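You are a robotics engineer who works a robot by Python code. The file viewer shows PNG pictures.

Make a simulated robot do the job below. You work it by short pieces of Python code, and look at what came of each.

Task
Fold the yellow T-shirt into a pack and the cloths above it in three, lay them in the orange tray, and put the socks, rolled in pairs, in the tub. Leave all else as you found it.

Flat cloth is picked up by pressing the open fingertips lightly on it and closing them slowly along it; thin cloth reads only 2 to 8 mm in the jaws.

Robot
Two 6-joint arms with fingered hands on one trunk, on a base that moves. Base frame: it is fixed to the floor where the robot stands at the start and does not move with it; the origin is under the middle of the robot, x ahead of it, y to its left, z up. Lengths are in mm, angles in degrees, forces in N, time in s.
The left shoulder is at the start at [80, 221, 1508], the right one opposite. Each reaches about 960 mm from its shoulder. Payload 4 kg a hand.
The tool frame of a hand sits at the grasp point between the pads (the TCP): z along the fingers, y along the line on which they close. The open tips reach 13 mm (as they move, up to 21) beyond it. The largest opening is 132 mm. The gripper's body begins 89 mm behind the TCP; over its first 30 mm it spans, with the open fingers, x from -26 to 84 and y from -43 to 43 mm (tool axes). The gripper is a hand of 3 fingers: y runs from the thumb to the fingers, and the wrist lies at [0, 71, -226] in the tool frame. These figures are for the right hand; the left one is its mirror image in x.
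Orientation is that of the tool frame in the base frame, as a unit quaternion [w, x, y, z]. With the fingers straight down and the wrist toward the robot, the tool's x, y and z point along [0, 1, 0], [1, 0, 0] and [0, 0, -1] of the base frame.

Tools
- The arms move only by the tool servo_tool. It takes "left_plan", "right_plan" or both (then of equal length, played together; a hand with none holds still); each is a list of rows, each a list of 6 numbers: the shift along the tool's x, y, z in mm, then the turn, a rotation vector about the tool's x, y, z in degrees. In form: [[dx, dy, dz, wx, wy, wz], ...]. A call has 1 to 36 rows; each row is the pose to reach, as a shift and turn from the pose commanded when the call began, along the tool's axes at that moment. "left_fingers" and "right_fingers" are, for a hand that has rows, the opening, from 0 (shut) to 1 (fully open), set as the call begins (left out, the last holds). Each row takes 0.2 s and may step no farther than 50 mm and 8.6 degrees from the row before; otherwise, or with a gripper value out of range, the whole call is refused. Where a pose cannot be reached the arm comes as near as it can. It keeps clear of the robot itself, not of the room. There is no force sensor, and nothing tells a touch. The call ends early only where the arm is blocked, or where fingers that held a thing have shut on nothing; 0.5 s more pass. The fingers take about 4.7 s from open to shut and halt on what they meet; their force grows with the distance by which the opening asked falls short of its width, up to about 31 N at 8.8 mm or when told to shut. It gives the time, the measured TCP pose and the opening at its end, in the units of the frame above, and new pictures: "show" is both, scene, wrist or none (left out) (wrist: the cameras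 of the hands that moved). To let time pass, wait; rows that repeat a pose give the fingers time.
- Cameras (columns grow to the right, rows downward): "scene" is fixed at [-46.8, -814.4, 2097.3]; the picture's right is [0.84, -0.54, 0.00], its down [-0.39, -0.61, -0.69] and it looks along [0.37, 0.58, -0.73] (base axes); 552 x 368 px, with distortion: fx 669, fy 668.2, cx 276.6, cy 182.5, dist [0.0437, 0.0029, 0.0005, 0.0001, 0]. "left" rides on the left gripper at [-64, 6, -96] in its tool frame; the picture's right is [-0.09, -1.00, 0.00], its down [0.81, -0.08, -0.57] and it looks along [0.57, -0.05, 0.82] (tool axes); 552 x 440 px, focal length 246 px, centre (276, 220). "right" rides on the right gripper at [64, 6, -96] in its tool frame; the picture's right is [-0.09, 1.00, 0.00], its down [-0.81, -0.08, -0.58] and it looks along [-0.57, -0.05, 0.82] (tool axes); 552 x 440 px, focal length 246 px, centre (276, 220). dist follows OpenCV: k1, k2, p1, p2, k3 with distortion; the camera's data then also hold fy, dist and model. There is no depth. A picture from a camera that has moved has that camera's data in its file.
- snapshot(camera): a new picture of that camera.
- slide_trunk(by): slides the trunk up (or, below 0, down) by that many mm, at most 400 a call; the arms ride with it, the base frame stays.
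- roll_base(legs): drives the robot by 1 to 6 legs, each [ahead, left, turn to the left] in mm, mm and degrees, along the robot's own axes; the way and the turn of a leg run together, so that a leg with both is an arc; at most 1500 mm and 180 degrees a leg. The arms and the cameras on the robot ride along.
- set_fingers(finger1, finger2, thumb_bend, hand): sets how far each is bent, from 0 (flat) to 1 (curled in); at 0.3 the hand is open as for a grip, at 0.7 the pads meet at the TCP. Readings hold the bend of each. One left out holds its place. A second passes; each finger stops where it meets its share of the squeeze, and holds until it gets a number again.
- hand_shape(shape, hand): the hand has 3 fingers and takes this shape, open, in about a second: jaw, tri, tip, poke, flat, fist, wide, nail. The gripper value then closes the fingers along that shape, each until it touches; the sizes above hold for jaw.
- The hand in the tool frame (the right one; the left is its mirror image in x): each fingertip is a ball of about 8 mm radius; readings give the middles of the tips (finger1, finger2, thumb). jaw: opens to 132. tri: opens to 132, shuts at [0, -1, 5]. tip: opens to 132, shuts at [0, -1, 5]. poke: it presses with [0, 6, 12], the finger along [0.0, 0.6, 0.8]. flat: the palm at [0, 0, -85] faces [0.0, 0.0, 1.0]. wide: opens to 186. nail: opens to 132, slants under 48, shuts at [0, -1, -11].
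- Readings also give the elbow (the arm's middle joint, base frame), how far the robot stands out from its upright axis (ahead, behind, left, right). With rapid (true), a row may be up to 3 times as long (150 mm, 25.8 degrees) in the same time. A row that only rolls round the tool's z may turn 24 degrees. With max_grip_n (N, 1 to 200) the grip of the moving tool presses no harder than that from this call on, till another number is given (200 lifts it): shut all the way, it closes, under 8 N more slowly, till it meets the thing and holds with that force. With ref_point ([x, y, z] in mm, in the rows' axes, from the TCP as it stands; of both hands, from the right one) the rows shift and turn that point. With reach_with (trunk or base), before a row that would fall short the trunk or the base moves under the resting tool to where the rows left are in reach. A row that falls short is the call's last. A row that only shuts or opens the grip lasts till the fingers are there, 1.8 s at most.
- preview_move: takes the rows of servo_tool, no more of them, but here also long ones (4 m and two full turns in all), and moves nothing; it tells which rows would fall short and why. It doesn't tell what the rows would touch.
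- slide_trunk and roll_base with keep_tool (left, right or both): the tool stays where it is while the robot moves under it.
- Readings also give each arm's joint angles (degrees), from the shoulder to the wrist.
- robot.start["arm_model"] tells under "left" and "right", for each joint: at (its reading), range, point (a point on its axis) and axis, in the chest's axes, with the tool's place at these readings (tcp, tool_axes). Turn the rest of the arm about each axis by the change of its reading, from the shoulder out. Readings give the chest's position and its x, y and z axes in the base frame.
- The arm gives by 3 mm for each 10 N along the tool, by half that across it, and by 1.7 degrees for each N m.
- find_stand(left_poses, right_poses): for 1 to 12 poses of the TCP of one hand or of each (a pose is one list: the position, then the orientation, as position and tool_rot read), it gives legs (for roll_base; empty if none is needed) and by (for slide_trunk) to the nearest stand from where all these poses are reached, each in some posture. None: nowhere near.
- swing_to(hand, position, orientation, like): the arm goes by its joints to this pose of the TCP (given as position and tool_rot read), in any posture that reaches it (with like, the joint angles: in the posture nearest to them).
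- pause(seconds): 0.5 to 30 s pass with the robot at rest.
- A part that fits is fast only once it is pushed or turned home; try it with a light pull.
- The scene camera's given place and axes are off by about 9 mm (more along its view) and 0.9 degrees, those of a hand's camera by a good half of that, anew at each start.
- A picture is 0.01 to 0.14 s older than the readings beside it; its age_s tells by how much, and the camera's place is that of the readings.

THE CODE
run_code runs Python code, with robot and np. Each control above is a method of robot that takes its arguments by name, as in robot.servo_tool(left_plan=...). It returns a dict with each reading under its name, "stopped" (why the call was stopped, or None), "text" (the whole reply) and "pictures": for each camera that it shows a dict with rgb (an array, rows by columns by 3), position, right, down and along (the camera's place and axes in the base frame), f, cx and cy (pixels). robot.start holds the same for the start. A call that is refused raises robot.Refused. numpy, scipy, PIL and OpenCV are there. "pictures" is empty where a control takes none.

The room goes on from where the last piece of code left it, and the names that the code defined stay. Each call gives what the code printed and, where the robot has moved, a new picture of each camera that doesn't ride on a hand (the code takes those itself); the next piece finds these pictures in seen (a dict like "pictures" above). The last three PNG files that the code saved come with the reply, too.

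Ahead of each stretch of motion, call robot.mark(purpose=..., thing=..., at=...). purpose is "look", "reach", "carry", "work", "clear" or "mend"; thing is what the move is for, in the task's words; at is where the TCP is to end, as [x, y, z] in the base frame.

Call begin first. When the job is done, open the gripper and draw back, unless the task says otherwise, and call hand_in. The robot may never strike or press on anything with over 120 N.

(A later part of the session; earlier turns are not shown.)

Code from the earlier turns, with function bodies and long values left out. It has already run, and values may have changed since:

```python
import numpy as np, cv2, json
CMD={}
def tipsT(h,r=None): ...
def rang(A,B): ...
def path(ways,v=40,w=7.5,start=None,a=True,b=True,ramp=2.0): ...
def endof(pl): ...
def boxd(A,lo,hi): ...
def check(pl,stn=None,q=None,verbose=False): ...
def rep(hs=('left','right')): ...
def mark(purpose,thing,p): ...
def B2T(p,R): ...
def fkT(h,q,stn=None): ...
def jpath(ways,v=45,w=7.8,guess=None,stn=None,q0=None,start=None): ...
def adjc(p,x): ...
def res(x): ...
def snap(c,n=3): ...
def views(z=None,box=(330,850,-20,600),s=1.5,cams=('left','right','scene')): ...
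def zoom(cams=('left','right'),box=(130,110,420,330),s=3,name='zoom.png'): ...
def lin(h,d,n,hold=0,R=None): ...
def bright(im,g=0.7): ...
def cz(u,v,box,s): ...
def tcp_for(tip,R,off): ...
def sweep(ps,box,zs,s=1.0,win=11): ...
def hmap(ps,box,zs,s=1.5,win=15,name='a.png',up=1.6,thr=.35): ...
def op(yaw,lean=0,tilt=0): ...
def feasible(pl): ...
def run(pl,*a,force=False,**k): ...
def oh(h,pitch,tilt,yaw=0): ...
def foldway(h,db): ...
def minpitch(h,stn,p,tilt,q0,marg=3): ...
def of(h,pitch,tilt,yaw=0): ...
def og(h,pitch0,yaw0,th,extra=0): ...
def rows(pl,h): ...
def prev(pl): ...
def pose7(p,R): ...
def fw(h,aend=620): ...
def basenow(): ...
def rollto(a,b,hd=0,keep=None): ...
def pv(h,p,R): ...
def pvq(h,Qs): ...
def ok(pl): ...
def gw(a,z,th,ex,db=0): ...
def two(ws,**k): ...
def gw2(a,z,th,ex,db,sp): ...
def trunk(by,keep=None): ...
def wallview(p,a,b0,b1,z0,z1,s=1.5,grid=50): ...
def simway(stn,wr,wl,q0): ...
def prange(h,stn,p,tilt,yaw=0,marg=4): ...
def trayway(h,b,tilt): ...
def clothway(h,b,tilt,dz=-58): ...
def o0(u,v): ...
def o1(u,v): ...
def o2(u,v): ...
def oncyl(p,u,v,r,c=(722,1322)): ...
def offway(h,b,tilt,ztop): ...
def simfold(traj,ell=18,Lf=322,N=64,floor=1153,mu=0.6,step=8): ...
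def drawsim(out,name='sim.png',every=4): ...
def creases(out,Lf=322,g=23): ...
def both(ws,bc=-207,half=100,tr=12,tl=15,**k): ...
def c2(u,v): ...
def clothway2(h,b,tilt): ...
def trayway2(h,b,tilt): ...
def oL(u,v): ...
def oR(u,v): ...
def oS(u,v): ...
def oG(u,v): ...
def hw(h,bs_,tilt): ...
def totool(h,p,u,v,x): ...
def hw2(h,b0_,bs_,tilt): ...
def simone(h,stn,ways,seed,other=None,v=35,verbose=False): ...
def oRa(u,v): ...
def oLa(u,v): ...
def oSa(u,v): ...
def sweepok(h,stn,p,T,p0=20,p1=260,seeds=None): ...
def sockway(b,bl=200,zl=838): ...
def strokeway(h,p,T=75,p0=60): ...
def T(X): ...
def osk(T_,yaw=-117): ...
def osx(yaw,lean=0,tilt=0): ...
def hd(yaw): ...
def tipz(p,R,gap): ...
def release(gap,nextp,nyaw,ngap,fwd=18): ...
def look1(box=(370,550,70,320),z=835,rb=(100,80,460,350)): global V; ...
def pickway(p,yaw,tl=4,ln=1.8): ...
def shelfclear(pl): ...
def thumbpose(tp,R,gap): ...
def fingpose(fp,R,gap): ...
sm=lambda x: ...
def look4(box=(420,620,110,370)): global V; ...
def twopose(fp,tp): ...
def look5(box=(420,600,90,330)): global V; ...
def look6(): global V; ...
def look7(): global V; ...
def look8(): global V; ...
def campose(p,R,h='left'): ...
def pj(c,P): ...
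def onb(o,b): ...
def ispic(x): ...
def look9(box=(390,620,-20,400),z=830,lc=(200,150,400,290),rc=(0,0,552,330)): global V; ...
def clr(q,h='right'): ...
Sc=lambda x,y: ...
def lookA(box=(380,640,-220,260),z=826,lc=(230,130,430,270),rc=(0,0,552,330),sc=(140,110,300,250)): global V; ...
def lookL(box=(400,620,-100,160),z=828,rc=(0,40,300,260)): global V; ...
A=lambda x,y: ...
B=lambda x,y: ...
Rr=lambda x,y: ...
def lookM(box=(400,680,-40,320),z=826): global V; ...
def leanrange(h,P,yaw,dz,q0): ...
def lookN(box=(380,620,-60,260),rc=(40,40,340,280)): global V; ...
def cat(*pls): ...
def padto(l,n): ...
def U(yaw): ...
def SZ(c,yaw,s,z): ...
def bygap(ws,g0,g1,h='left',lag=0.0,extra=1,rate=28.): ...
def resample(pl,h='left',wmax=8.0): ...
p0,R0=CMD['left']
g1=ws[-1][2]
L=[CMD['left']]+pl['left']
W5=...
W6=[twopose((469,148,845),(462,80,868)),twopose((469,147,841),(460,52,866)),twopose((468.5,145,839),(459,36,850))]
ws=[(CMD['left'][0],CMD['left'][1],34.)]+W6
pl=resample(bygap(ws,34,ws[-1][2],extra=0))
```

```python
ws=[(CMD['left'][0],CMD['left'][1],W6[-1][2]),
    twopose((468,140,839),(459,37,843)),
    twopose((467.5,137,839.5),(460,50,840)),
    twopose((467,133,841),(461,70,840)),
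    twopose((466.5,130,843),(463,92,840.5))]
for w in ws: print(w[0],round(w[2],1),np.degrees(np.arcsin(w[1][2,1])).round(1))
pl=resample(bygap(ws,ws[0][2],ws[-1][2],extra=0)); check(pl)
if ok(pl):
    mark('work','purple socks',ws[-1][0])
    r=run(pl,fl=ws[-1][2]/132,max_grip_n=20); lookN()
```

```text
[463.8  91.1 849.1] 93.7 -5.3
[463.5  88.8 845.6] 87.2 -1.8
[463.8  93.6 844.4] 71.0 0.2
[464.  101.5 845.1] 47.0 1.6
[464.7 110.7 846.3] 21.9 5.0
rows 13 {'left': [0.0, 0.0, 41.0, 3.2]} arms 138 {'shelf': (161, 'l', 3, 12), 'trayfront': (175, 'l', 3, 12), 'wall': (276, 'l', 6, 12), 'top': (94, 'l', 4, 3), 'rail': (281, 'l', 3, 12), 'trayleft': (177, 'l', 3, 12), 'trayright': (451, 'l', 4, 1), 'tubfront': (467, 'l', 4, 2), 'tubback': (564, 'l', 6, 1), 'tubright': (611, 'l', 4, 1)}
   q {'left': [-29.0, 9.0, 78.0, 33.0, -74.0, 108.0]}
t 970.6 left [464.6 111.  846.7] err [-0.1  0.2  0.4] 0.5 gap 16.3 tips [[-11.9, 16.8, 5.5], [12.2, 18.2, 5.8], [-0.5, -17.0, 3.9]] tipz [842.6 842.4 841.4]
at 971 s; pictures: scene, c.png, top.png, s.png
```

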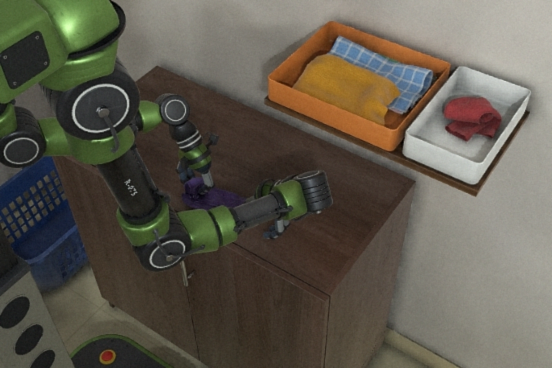

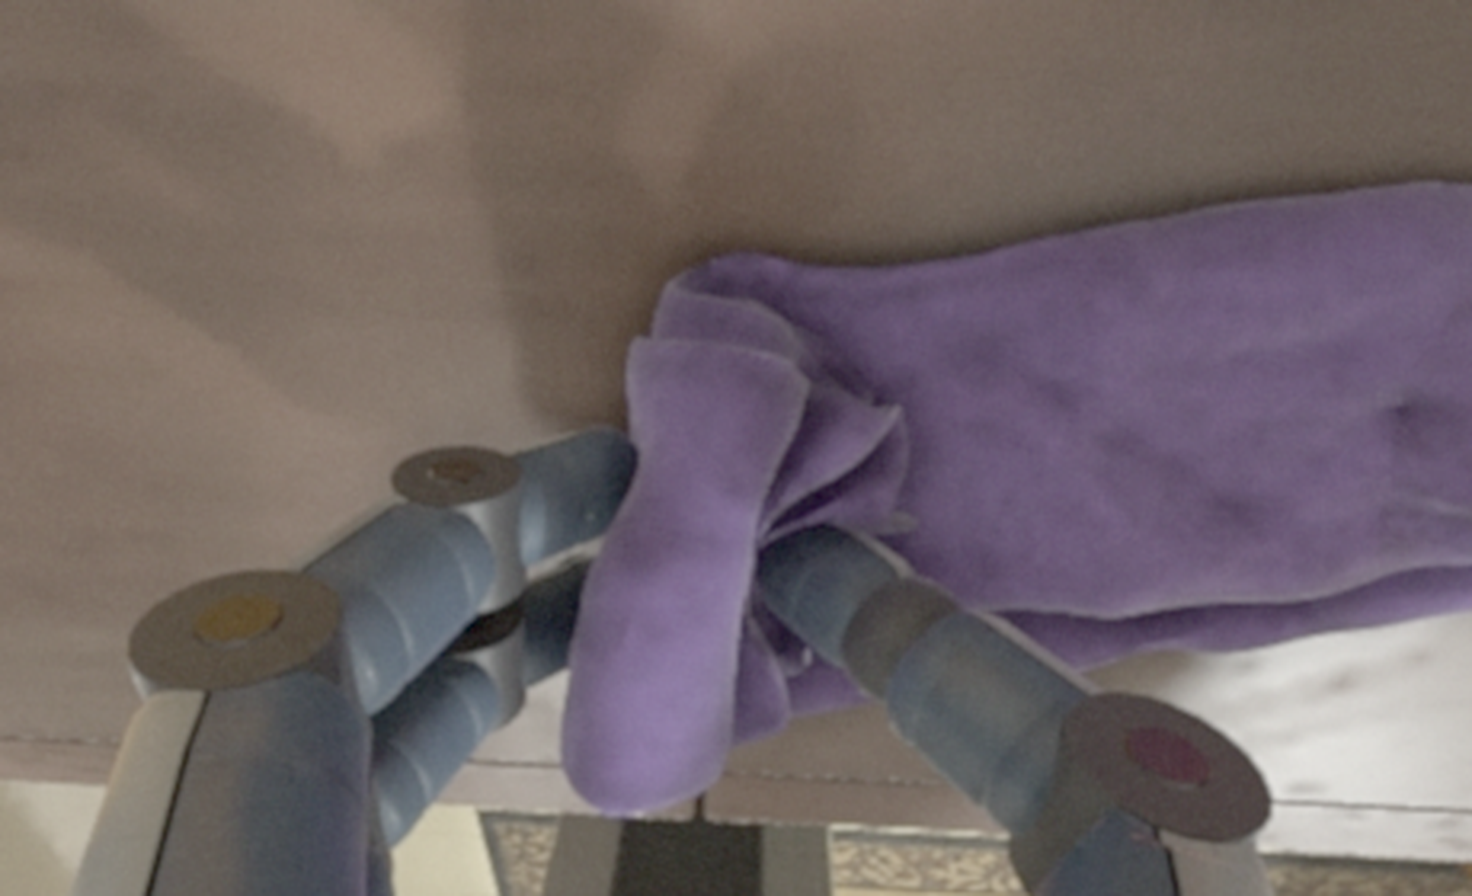

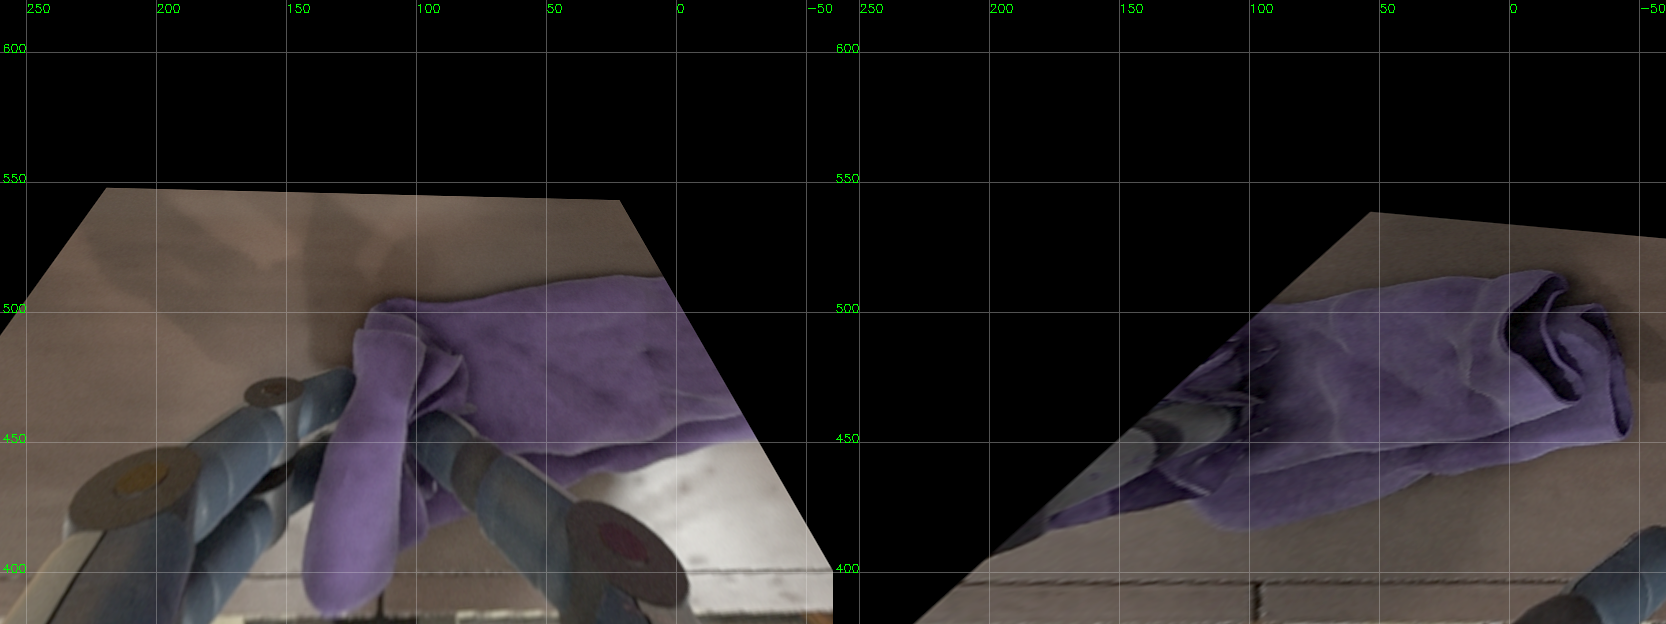

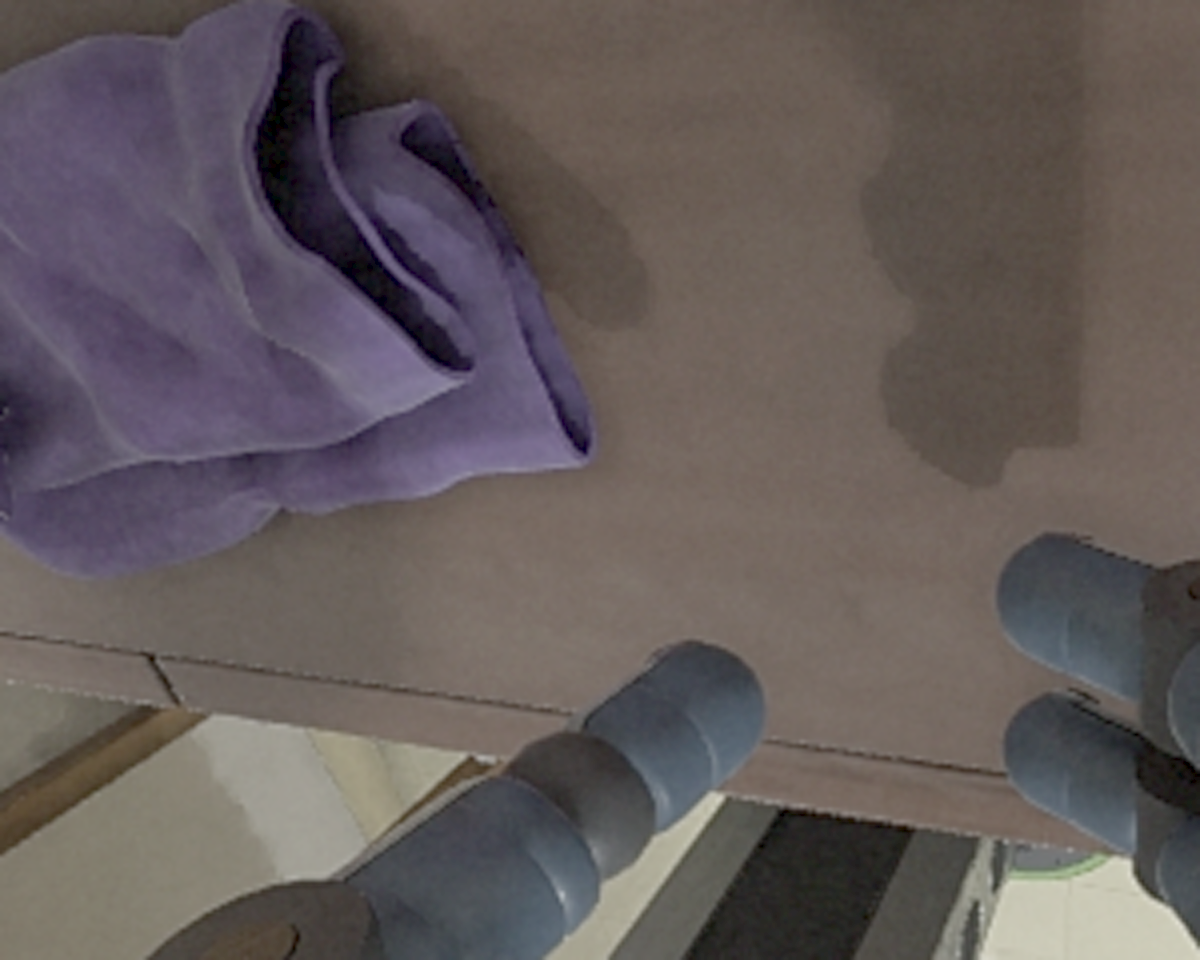

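```python
wy=[((464.6,111,856),osx(85,11,0)),((464.8,104,868),osx(87,24,0)),((465.5,92,870),osx(90,37,0)),((466,85,863),osx(92,42,0))]
pl=path({'left':wy},v=9,w=5.5); check(pl)
if ok(pl):
    mark('work','purple socks',wy[-1][0])
    r=run(pl,fl=8/132); lookN()
```

```text
rows 9 {'left': [0.0, 0.0, 33.8, 7.5]} arms 57 {'shelf': (41, 'l', 3, 8), 'trayfront': (62, 'l', 3, 8), 'wall': (272, 'l', 6, 8), 'top': (83, 'l', 4, 8), 'rail': (263, 'l', 3, 5), 'trayleft': (66, 'l', 3, 8), 'trayright': (302, 'l', 3, 8), 'tubfront': (317, 'l', 3, 8), 'tubback': (455, 'l', 3, 8), 'tubright': (465, 'l', 3, 8)}
   q {'left': [-45.0, 29.0, 48.0, -1.0, -79.0, 137.0]}
t 972.9 left [465.9  85.9 863. ] err [-0.1  0.9  0. ] 0.5 gap 15.4 tips [[-12.2, 14.3, 5.4], [11.7, 15.6, 4.7], [0.2, -10.8, 1.0]] tipz [868.6 869.9 855. ]
at 974 s; pictures: scene, c.png, top.png, s.png
```

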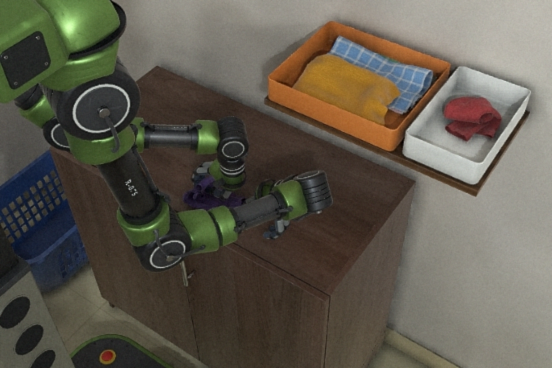

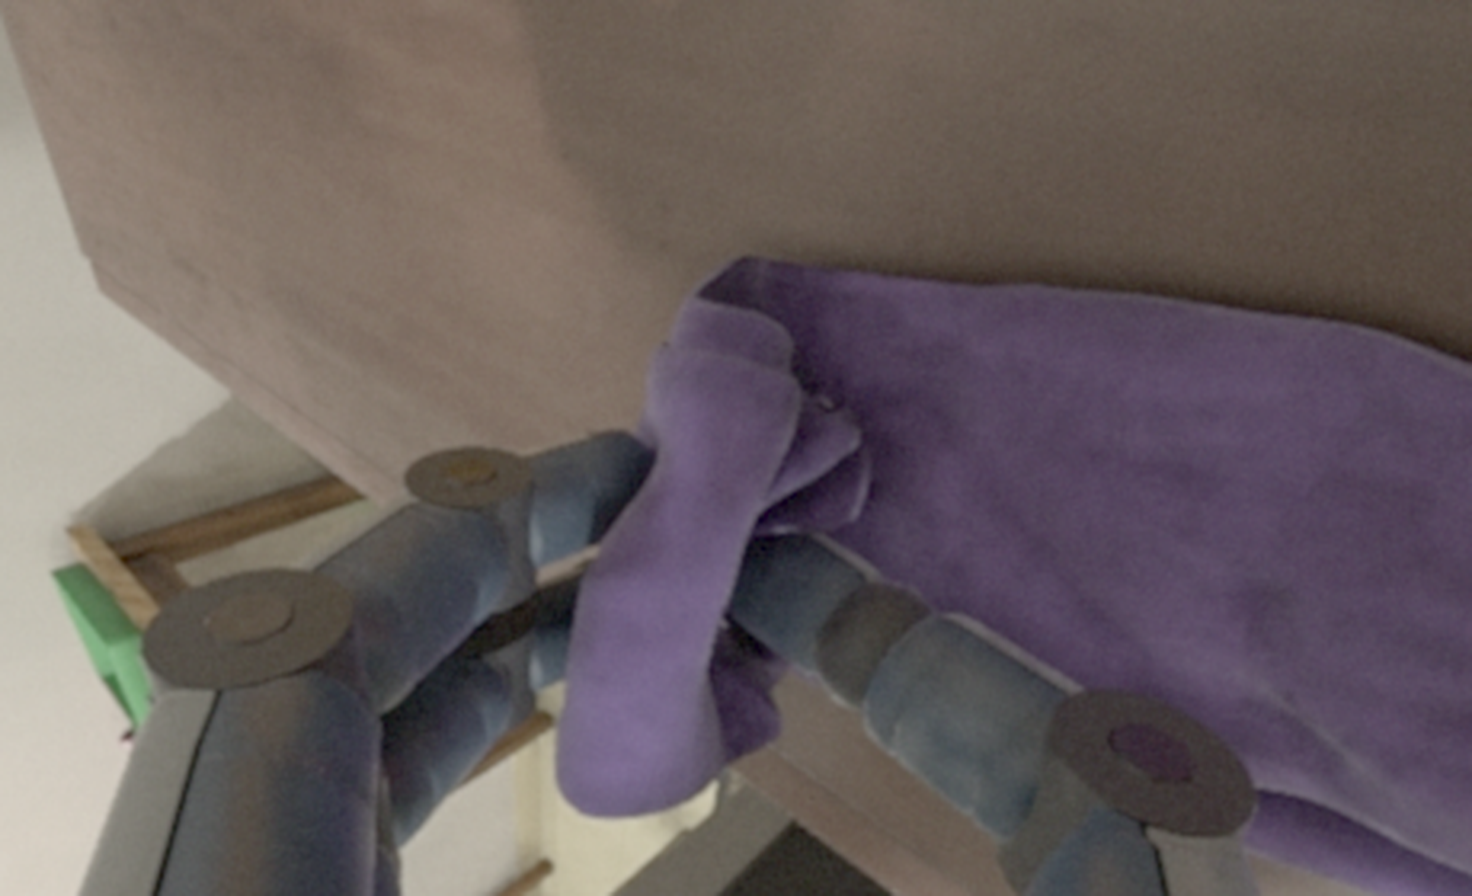

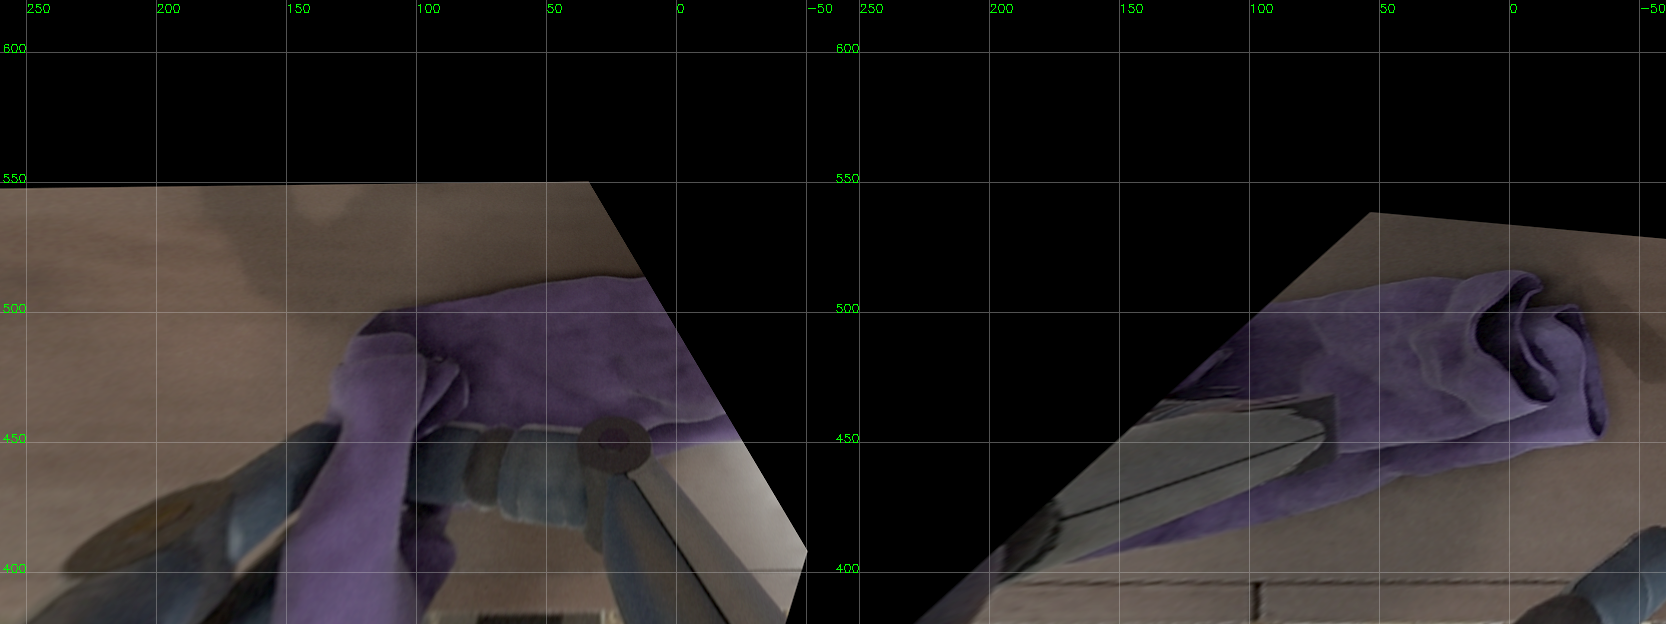

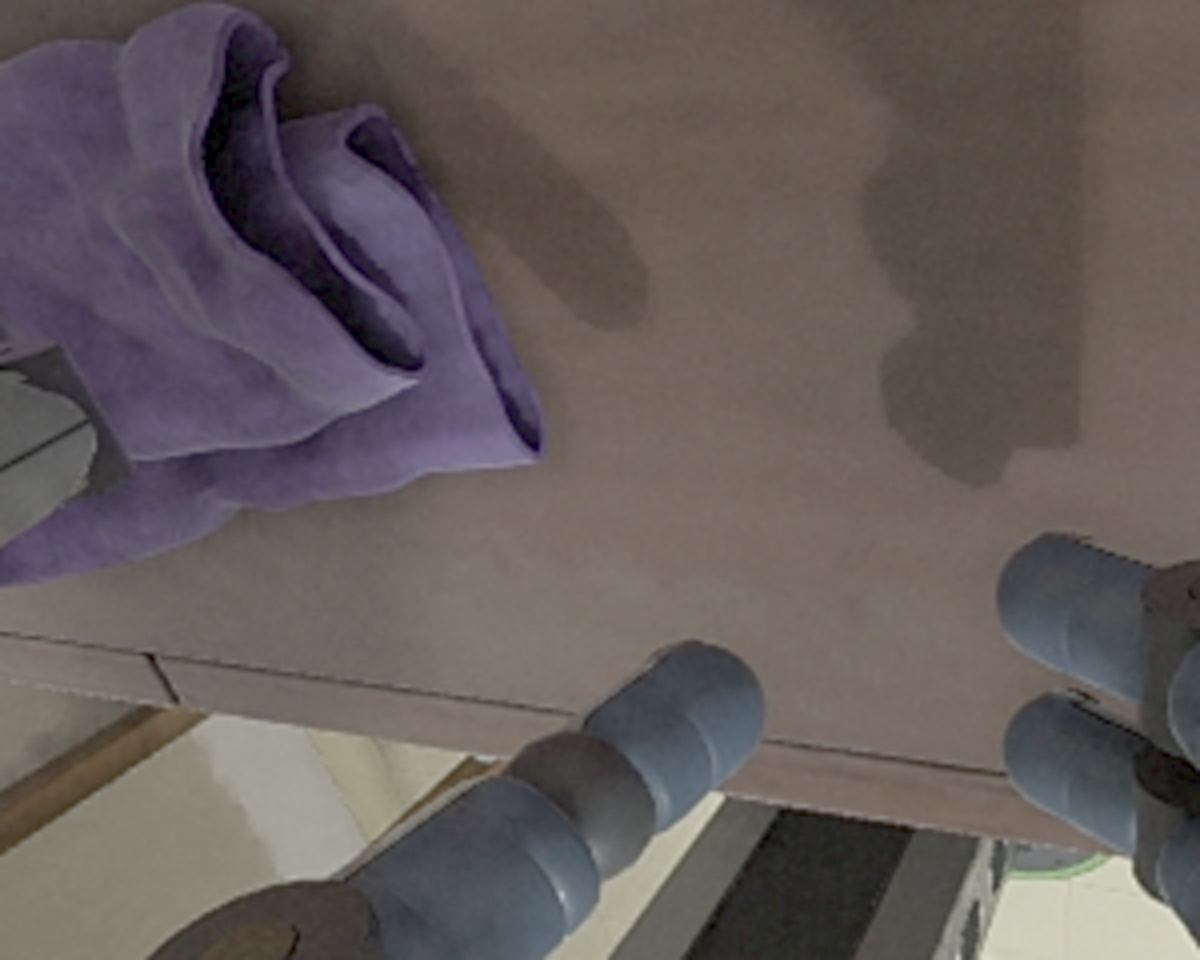

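```python
p0,R0=CMD['left']
ws=[(p0,R0,8.),
    twopose((465.6,94,866),(466.8,65,851)),
    twopose((465.8,89,862),(467.5,48,850)),
    twopose((466,83,858),(468.5,30,852))]
for w in ws: print(w[0],round(w[2],1),np.degrees(np.arcsin(w[1][2,1])).round(1))
g1=ws[-1][2]
pl=bygap(ws,8,g1,extra=0)
L=[CMD['left']]+pl['left']; print([round(rang(a[1],b[1]),1) for a,b in zip(L,L[1:])])
pl=resample(pl,wmax=8.4); check(pl)
if ok(pl):
    mark('work','purple socks',ws[-1][0])
    r=run(pl,fl=g1/132); lookN()
```

```text
[466.  85. 863.] 8.0 42.0
[466.3  77.4 862.5] 16.4 28.9
[466.7  67.3 860.4] 26.5 17.4
[467.3  56.1 859.6] 37.1 7.3
[np.float64(8.8), np.float64(7.6), np.float64(6.4), np.float64(5.6), np.float64(5.3), np.float64(1.0)]
rows 7 {'left': [0.0, 0.0, 36.1, 6.4]} arms 66 {'shelf': (48, 'l', 3, 0), 'trayfront': (67, 'l', 3, 0), 'wall': (272, 'l', 6, 1), 'top': (89, 'l', 4, 0), 'rail': (263, 'l', 3, 2), 'trayleft': (71, 'l', 3, 0), 'trayright': (313, 'l', 3, 0), 'tubfront': (328, 'l', 3, 0), 'tubback': (464, 'l', 3, 0), 'tubright': (478, 'l', 3, 0)}
   q {'left': [-36.0, 13.0, 74.0, 27.0, -68.0, 123.0]}
t 978.8 left [467.1  57.1 860. ] err [-0.2  1.   0.4] 0.3 gap 36.8 tips [[-11.7, 26.8, 5.8], [12.5, 26.8, 5.1], [0.4, -28.1, 3.9]] tipz [857.7 858.3 852.6]
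at 979 s; pictures: scene, c.png, top.png, s.png
```

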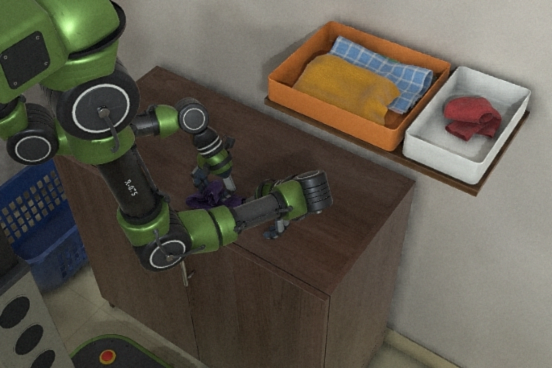

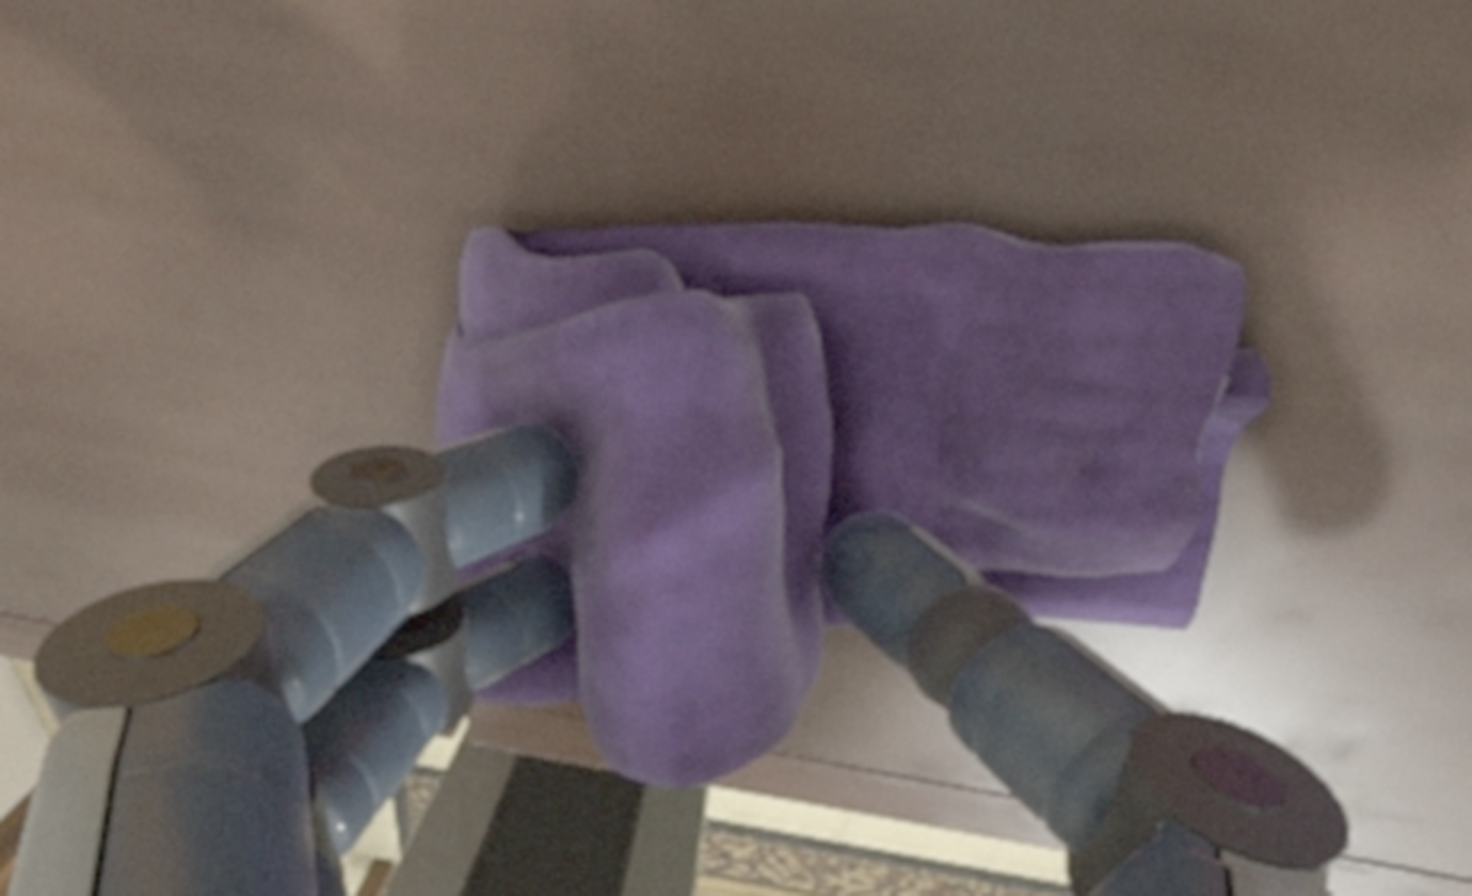

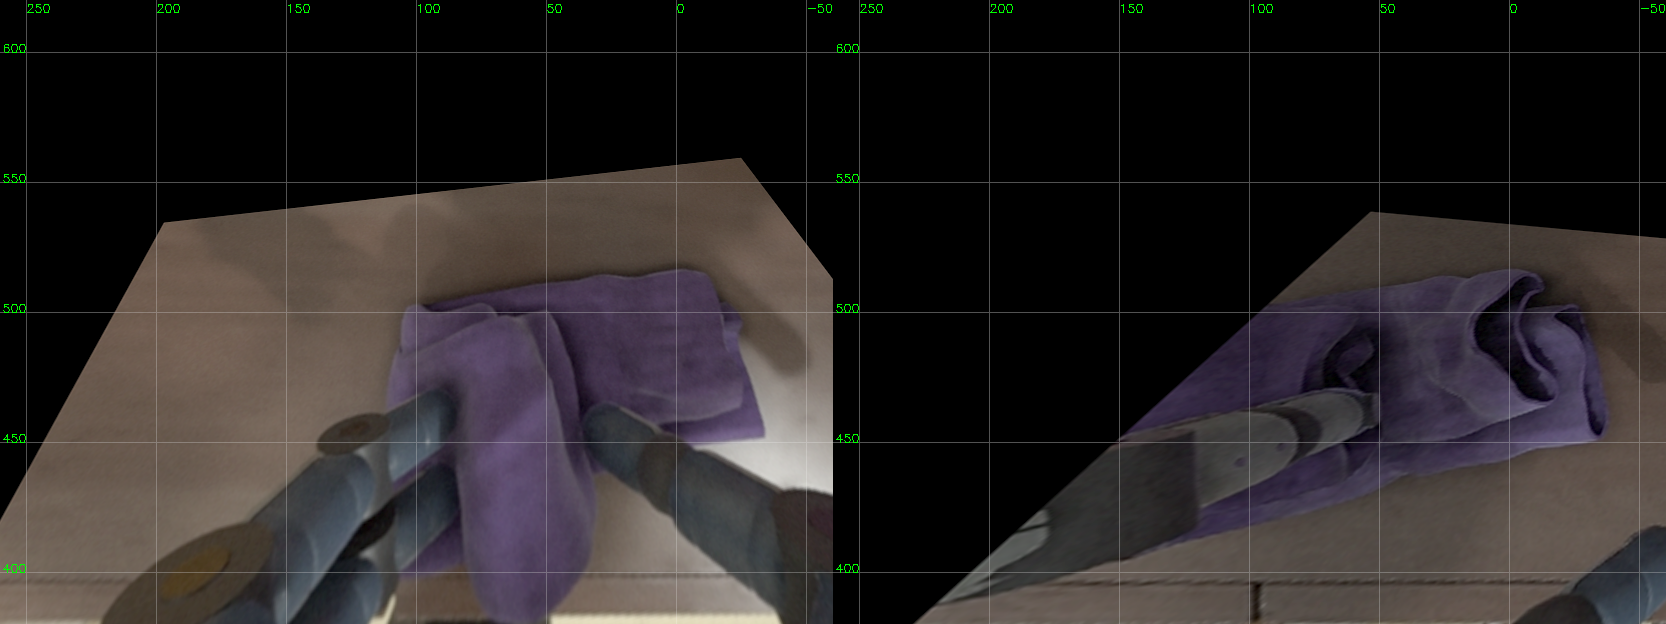

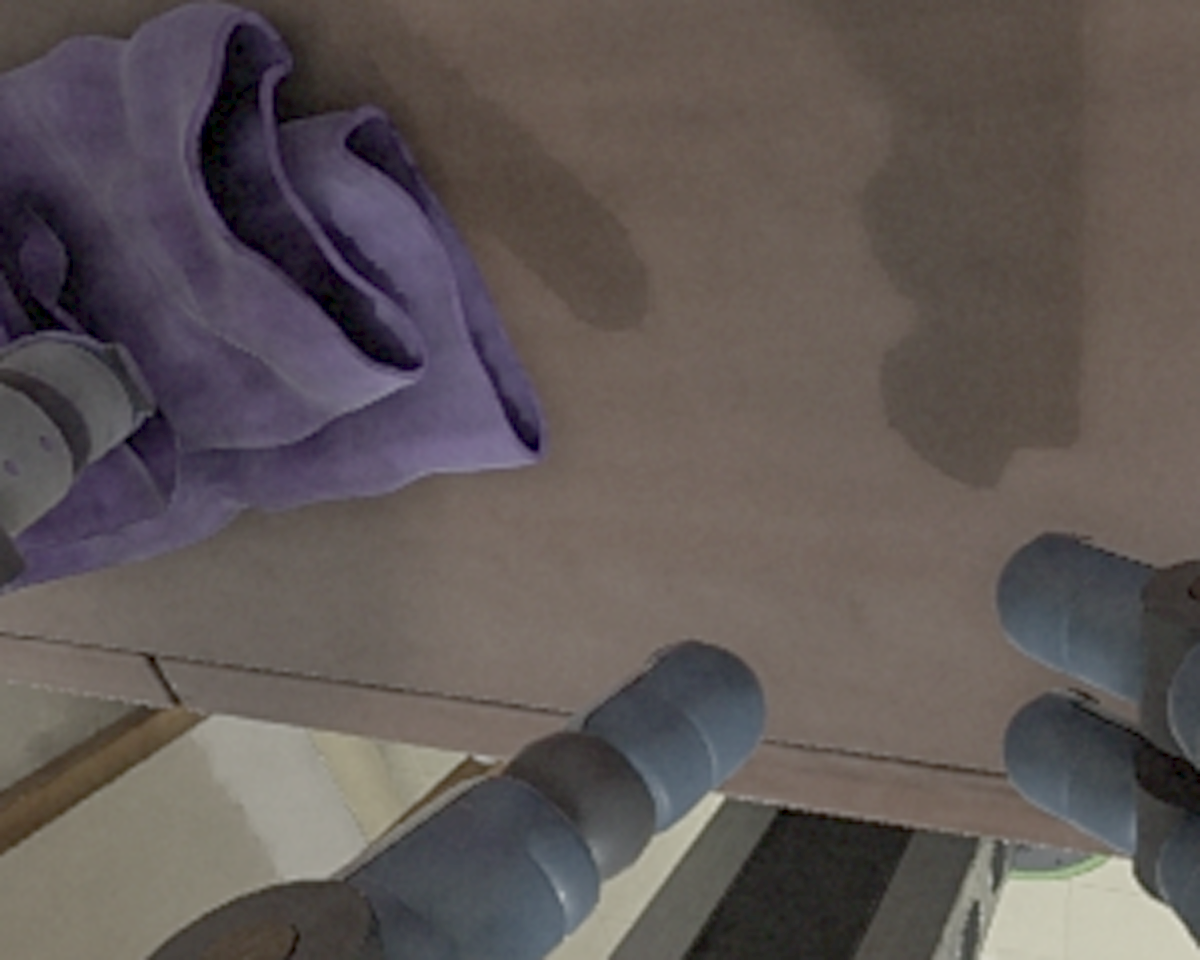

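```python
W7=[twopose((466.5,72,859),(470,19,855)),twopose((467.5,58,857),(472,5,858)),twopose((467.5,60,874),(472,7,872)),
    twopose((466,92,880),(470,38,885)),twopose((464,116,862),(468,62,880)),twopose((464,116,846),(468,60,873))]
for w in W7: print(w[0],round(w[2],1),np.degrees(np.arcsin(w[1][2,1])).round(1))
pl=path({'left':[(w[0],w[1]) for w in W7]},v=[9,9,12,18,18,14],w=6); check(pl)
if ok(pl):
    mark('work','purple socks',W7[-1][0])
    r=run(pl,fl=42/132); lookN()
```

```text
[468.3  45.2 861.6] 37.0 5.2
[469.7  31.7 862.1] 36.9 -0.2
[469.8  33.4 877.6] 36.9 3.0
[468.   65.5 887.1] 38.1 -4.4
[465.9  90.5 875.3] 40.8 -17.5
[465.9  90.  863.6] 46.0 -24.9
rows 11 {'left': [0.0, 0.0, 46.9, 8.4]} arms 81 {'shelf': (104, 'l', 3, 4), 'trayfront': (116, 'l', 3, 4), 'wall': (271, 'l', 6, 4), 'top': (103, 'l', 4, 10), 'rail': (265, 'l', 3, 4), 'trayleft': (119, 'l', 3, 4), 'trayright': (379, 'l', 4, 4), 'tubfront': (394, 'l', 4, 4), 'tubback': (506, 'l', 4, 4), 'tubright': (540, 'l', 4, 4)}
   q {'left': [-18.0, 2.0, 79.0, 66.0, -66.0, 92.0]}
t 981.9 left [465.6  90.8 864.1] err [-0.2  0.8  0.5] 0.4 gap 41.3 tips [[-11.6, 29.0, 5.2], [11.3, 28.2, 4.7], [0.1, -29.7, 4.4]] tipz [847.2 847.9 872.6]
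at 983 s; pictures: scene, c.png, top.png, s.png
```

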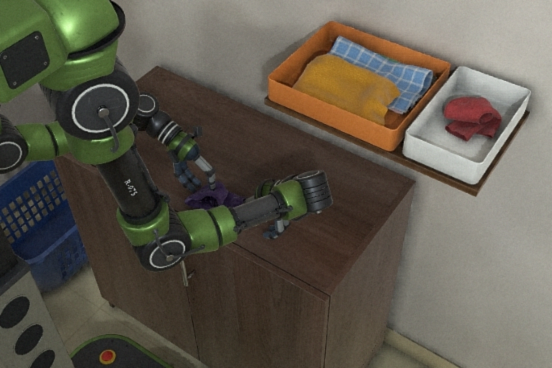

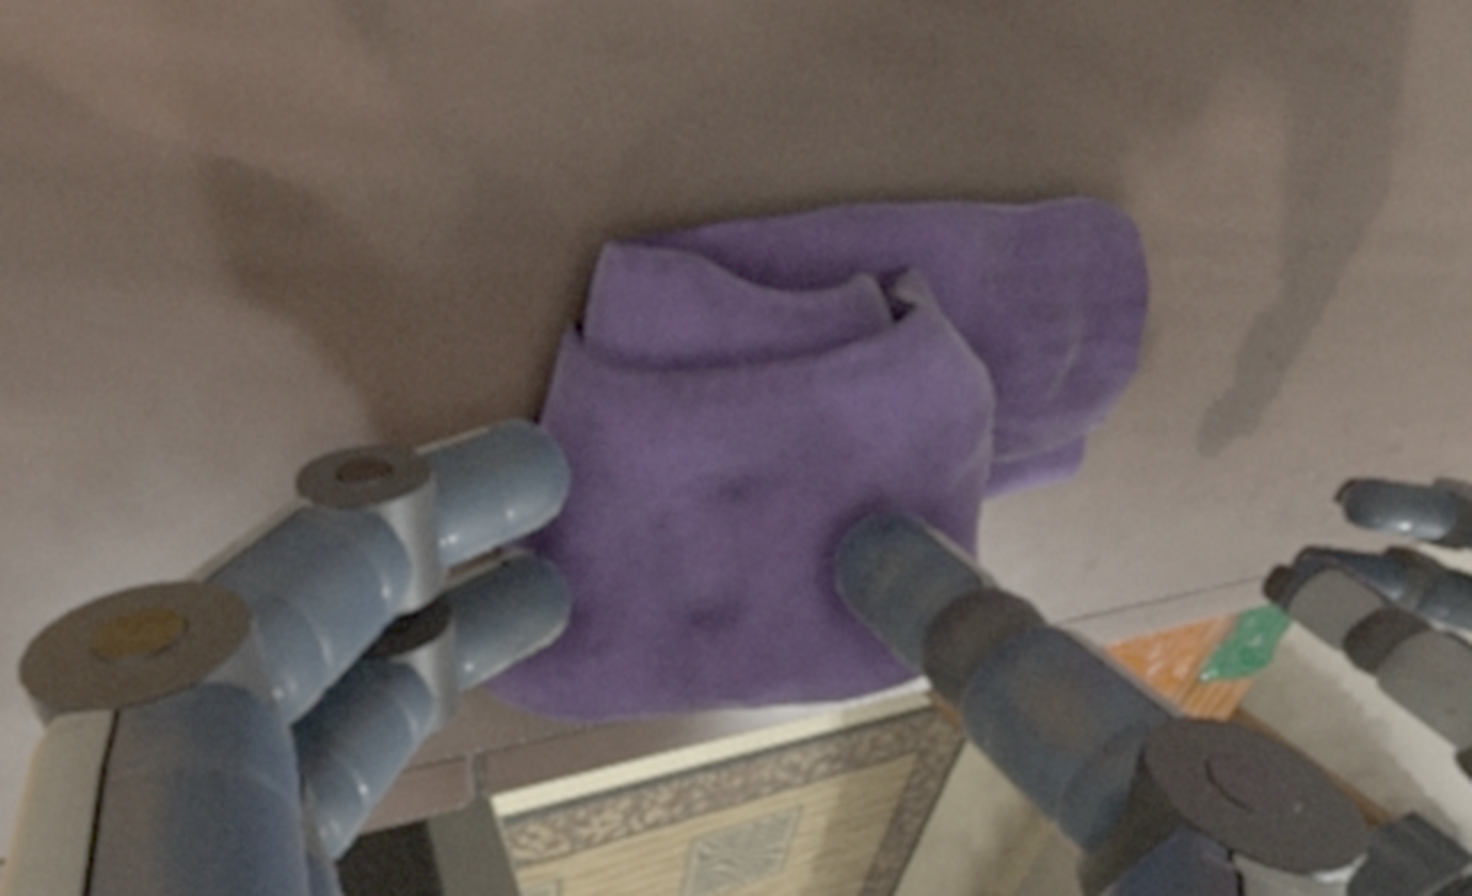

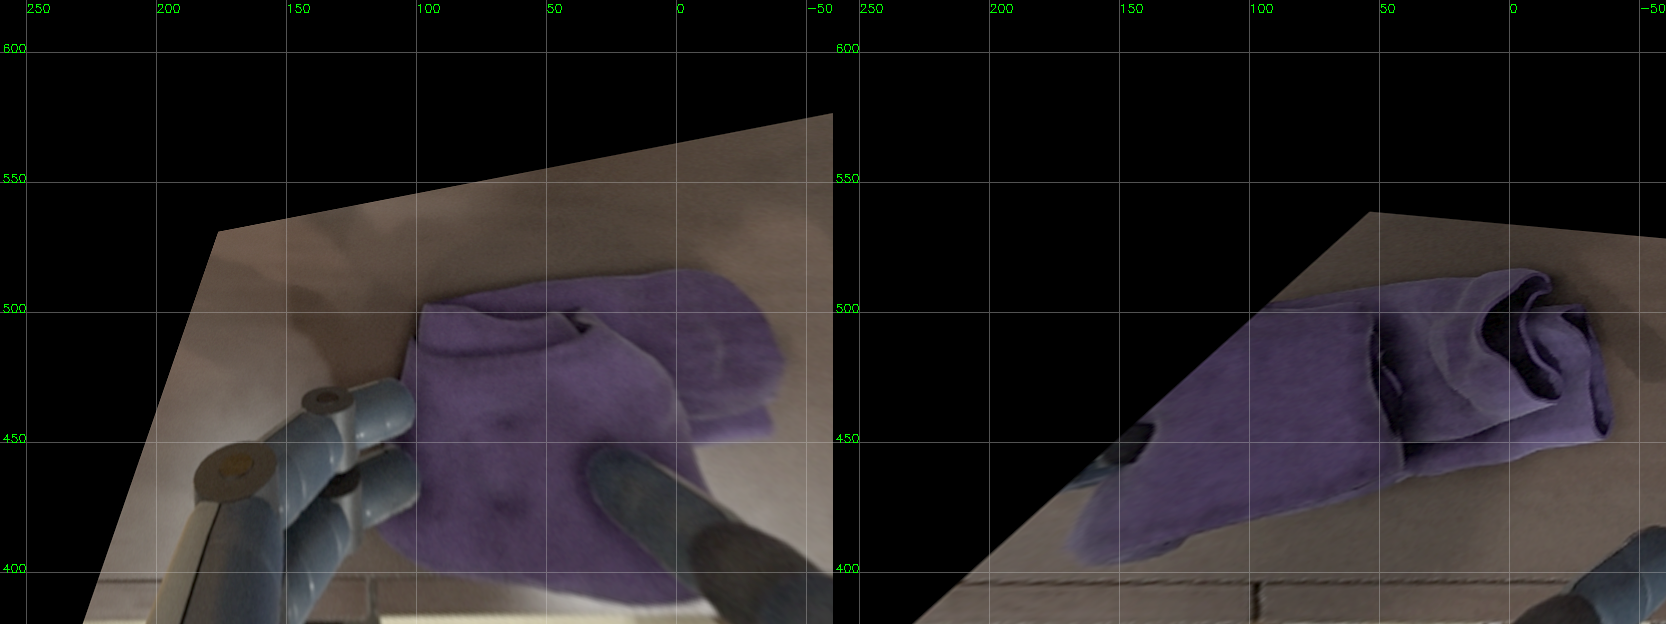

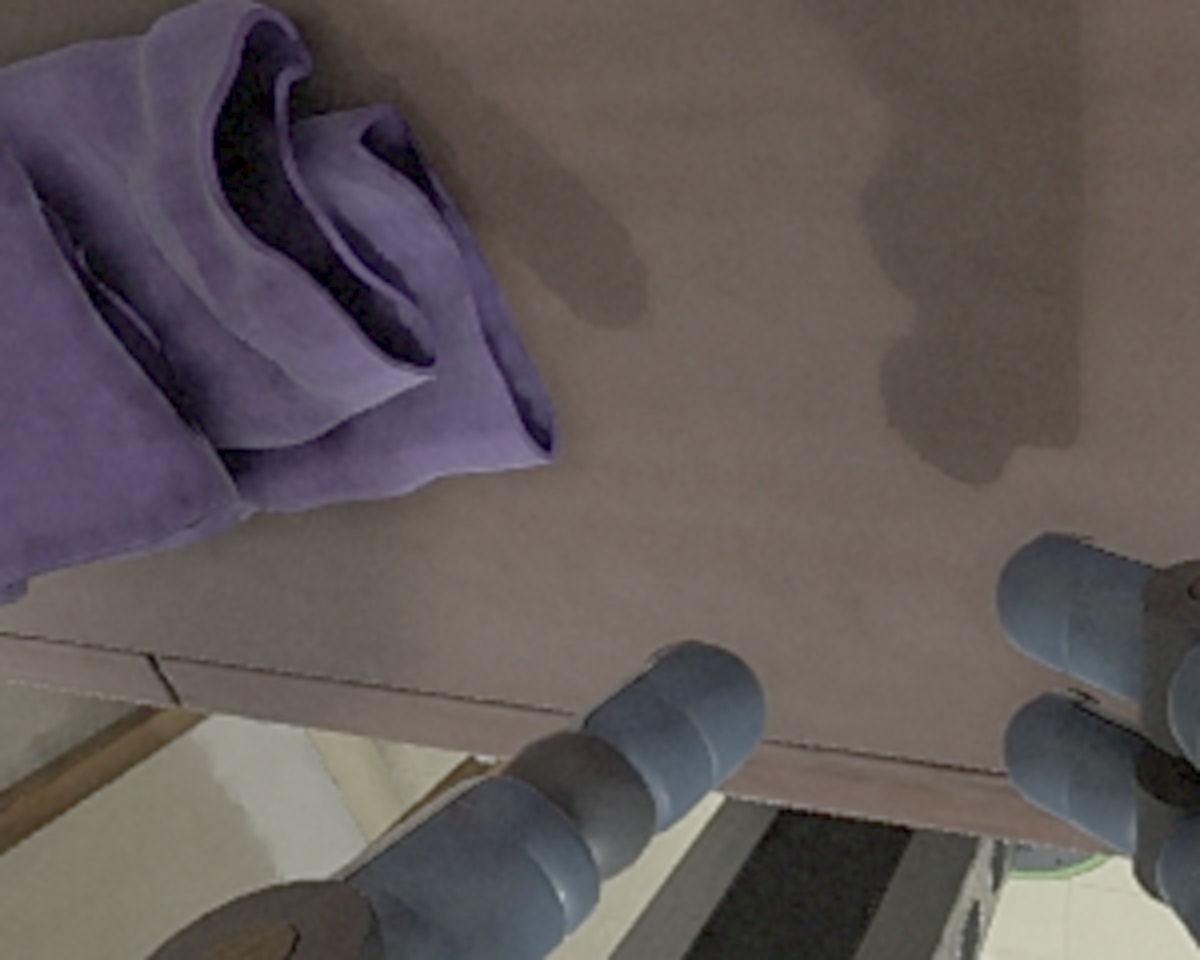

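```python
W8=[twopose((462,120,846),(470,46,876)),twopose((460,122,842),(472,28,872)),twopose((459,122,838),(474,20,856))]
for w in W8: print(w[0],round(w[2],1),np.degrees(np.arcsin(w[1][2,1])).round(1))
ws=[(CMD['left'][0],CMD['left'][1],42.)]+W8
pl=resample(bygap(ws,42,ws[-1][2],extra=0)); check(pl)
if ok(pl):
    mark('reach','purple socks',ws[-1][0])
    r=run(pl,fl=ws[-1][2]/132)
    ws=[(CMD['left'][0],CMD['left'][1],W8[-1][2]),
        twopose((459.5,117,838),(473,27,848)),
        twopose((460,113,838.5),(471,42,843.5)),
        twopose((461,107,841),(467.5,66,842.5))]
    for w in ws: print(w[0],round(w[2],1),np.degrees(np.arcsin(w[1][2,1])).round(1))
    pl=resample(bygap(ws,ws[0][2],ws[-1][2],extra=0)); check(pl)
    lookN()
```

```text
[465.8  84.8 865.2] 63.9 -21.3
[465.8  76.5 861.3] 83.1 -17.1
[466.4  71.9 851.5] 88.4 -9.5
rows 9 {'left': [0.0, 0.0, 49.7, 7.7]} arms 124 {'shelf': (179, 'l', 4, 8), 'trayfront': (201, 'l', 3, 8), 'wall': (278, 'l', 6, 8), 'top': (100, 'l', 4, 8), 'rail': (300, 'l', 3, 8), 'trayleft': (203, 'l', 3, 8), 'trayright': (448, 'l', 4, 8), 'tubfront': (463, 'l', 4, 8), 'tubback': (565, 'l', 4, 8), 'tubright': (608, 'l', 4, 8)}
   q {'left': [-28.0, 5.0, 80.0, 45.0, -60.0, 112.0]}
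t 985.2 left [465.8  72.5 852.1] err [-0.5  0.6  0.6] 0.2 gap 89.6 tips [[-12.5, 52.8, 6.6], [12.2, 52.4, 4.4], [-0.6, -53.7, 5.2]] tipz [836.7 839.  856. ]
[466.4  71.9 851.5] 88.4 -9.5
[466.2  72.6 847.6] 75.3 -5.8
[465.4  77.9 845.6] 55.7 -3.3
[464.2  86.7 846.3] 25.2 -1.0
rows 12 {'left': [0.0, 0.0, 52.5, 2.0]} arms 124 {'shelf': (169, 'l', 3, 11), 'trayfront': (183, 'l', 3, 9), 'wall': (277, 'l', 6, 0), 'top': (95, 'l', 4, 5), 'rail': (297, 'l', 3, 9), 'trayleft': (186, 'l', 3, 11), 'trayright': (443, 'l', 4, 2), 'tubfront': (458, 'l', 4, 2), 'tubback': (561, 'l', 4, 3), 'tubright': (602, 'l', 4, 2)}
   q {'left': [-30.0, 7.0, 80.0, 35.0, -62.0, 119.0]}
at 985 s; pictures: scene, c.png, top.png, s.png
```

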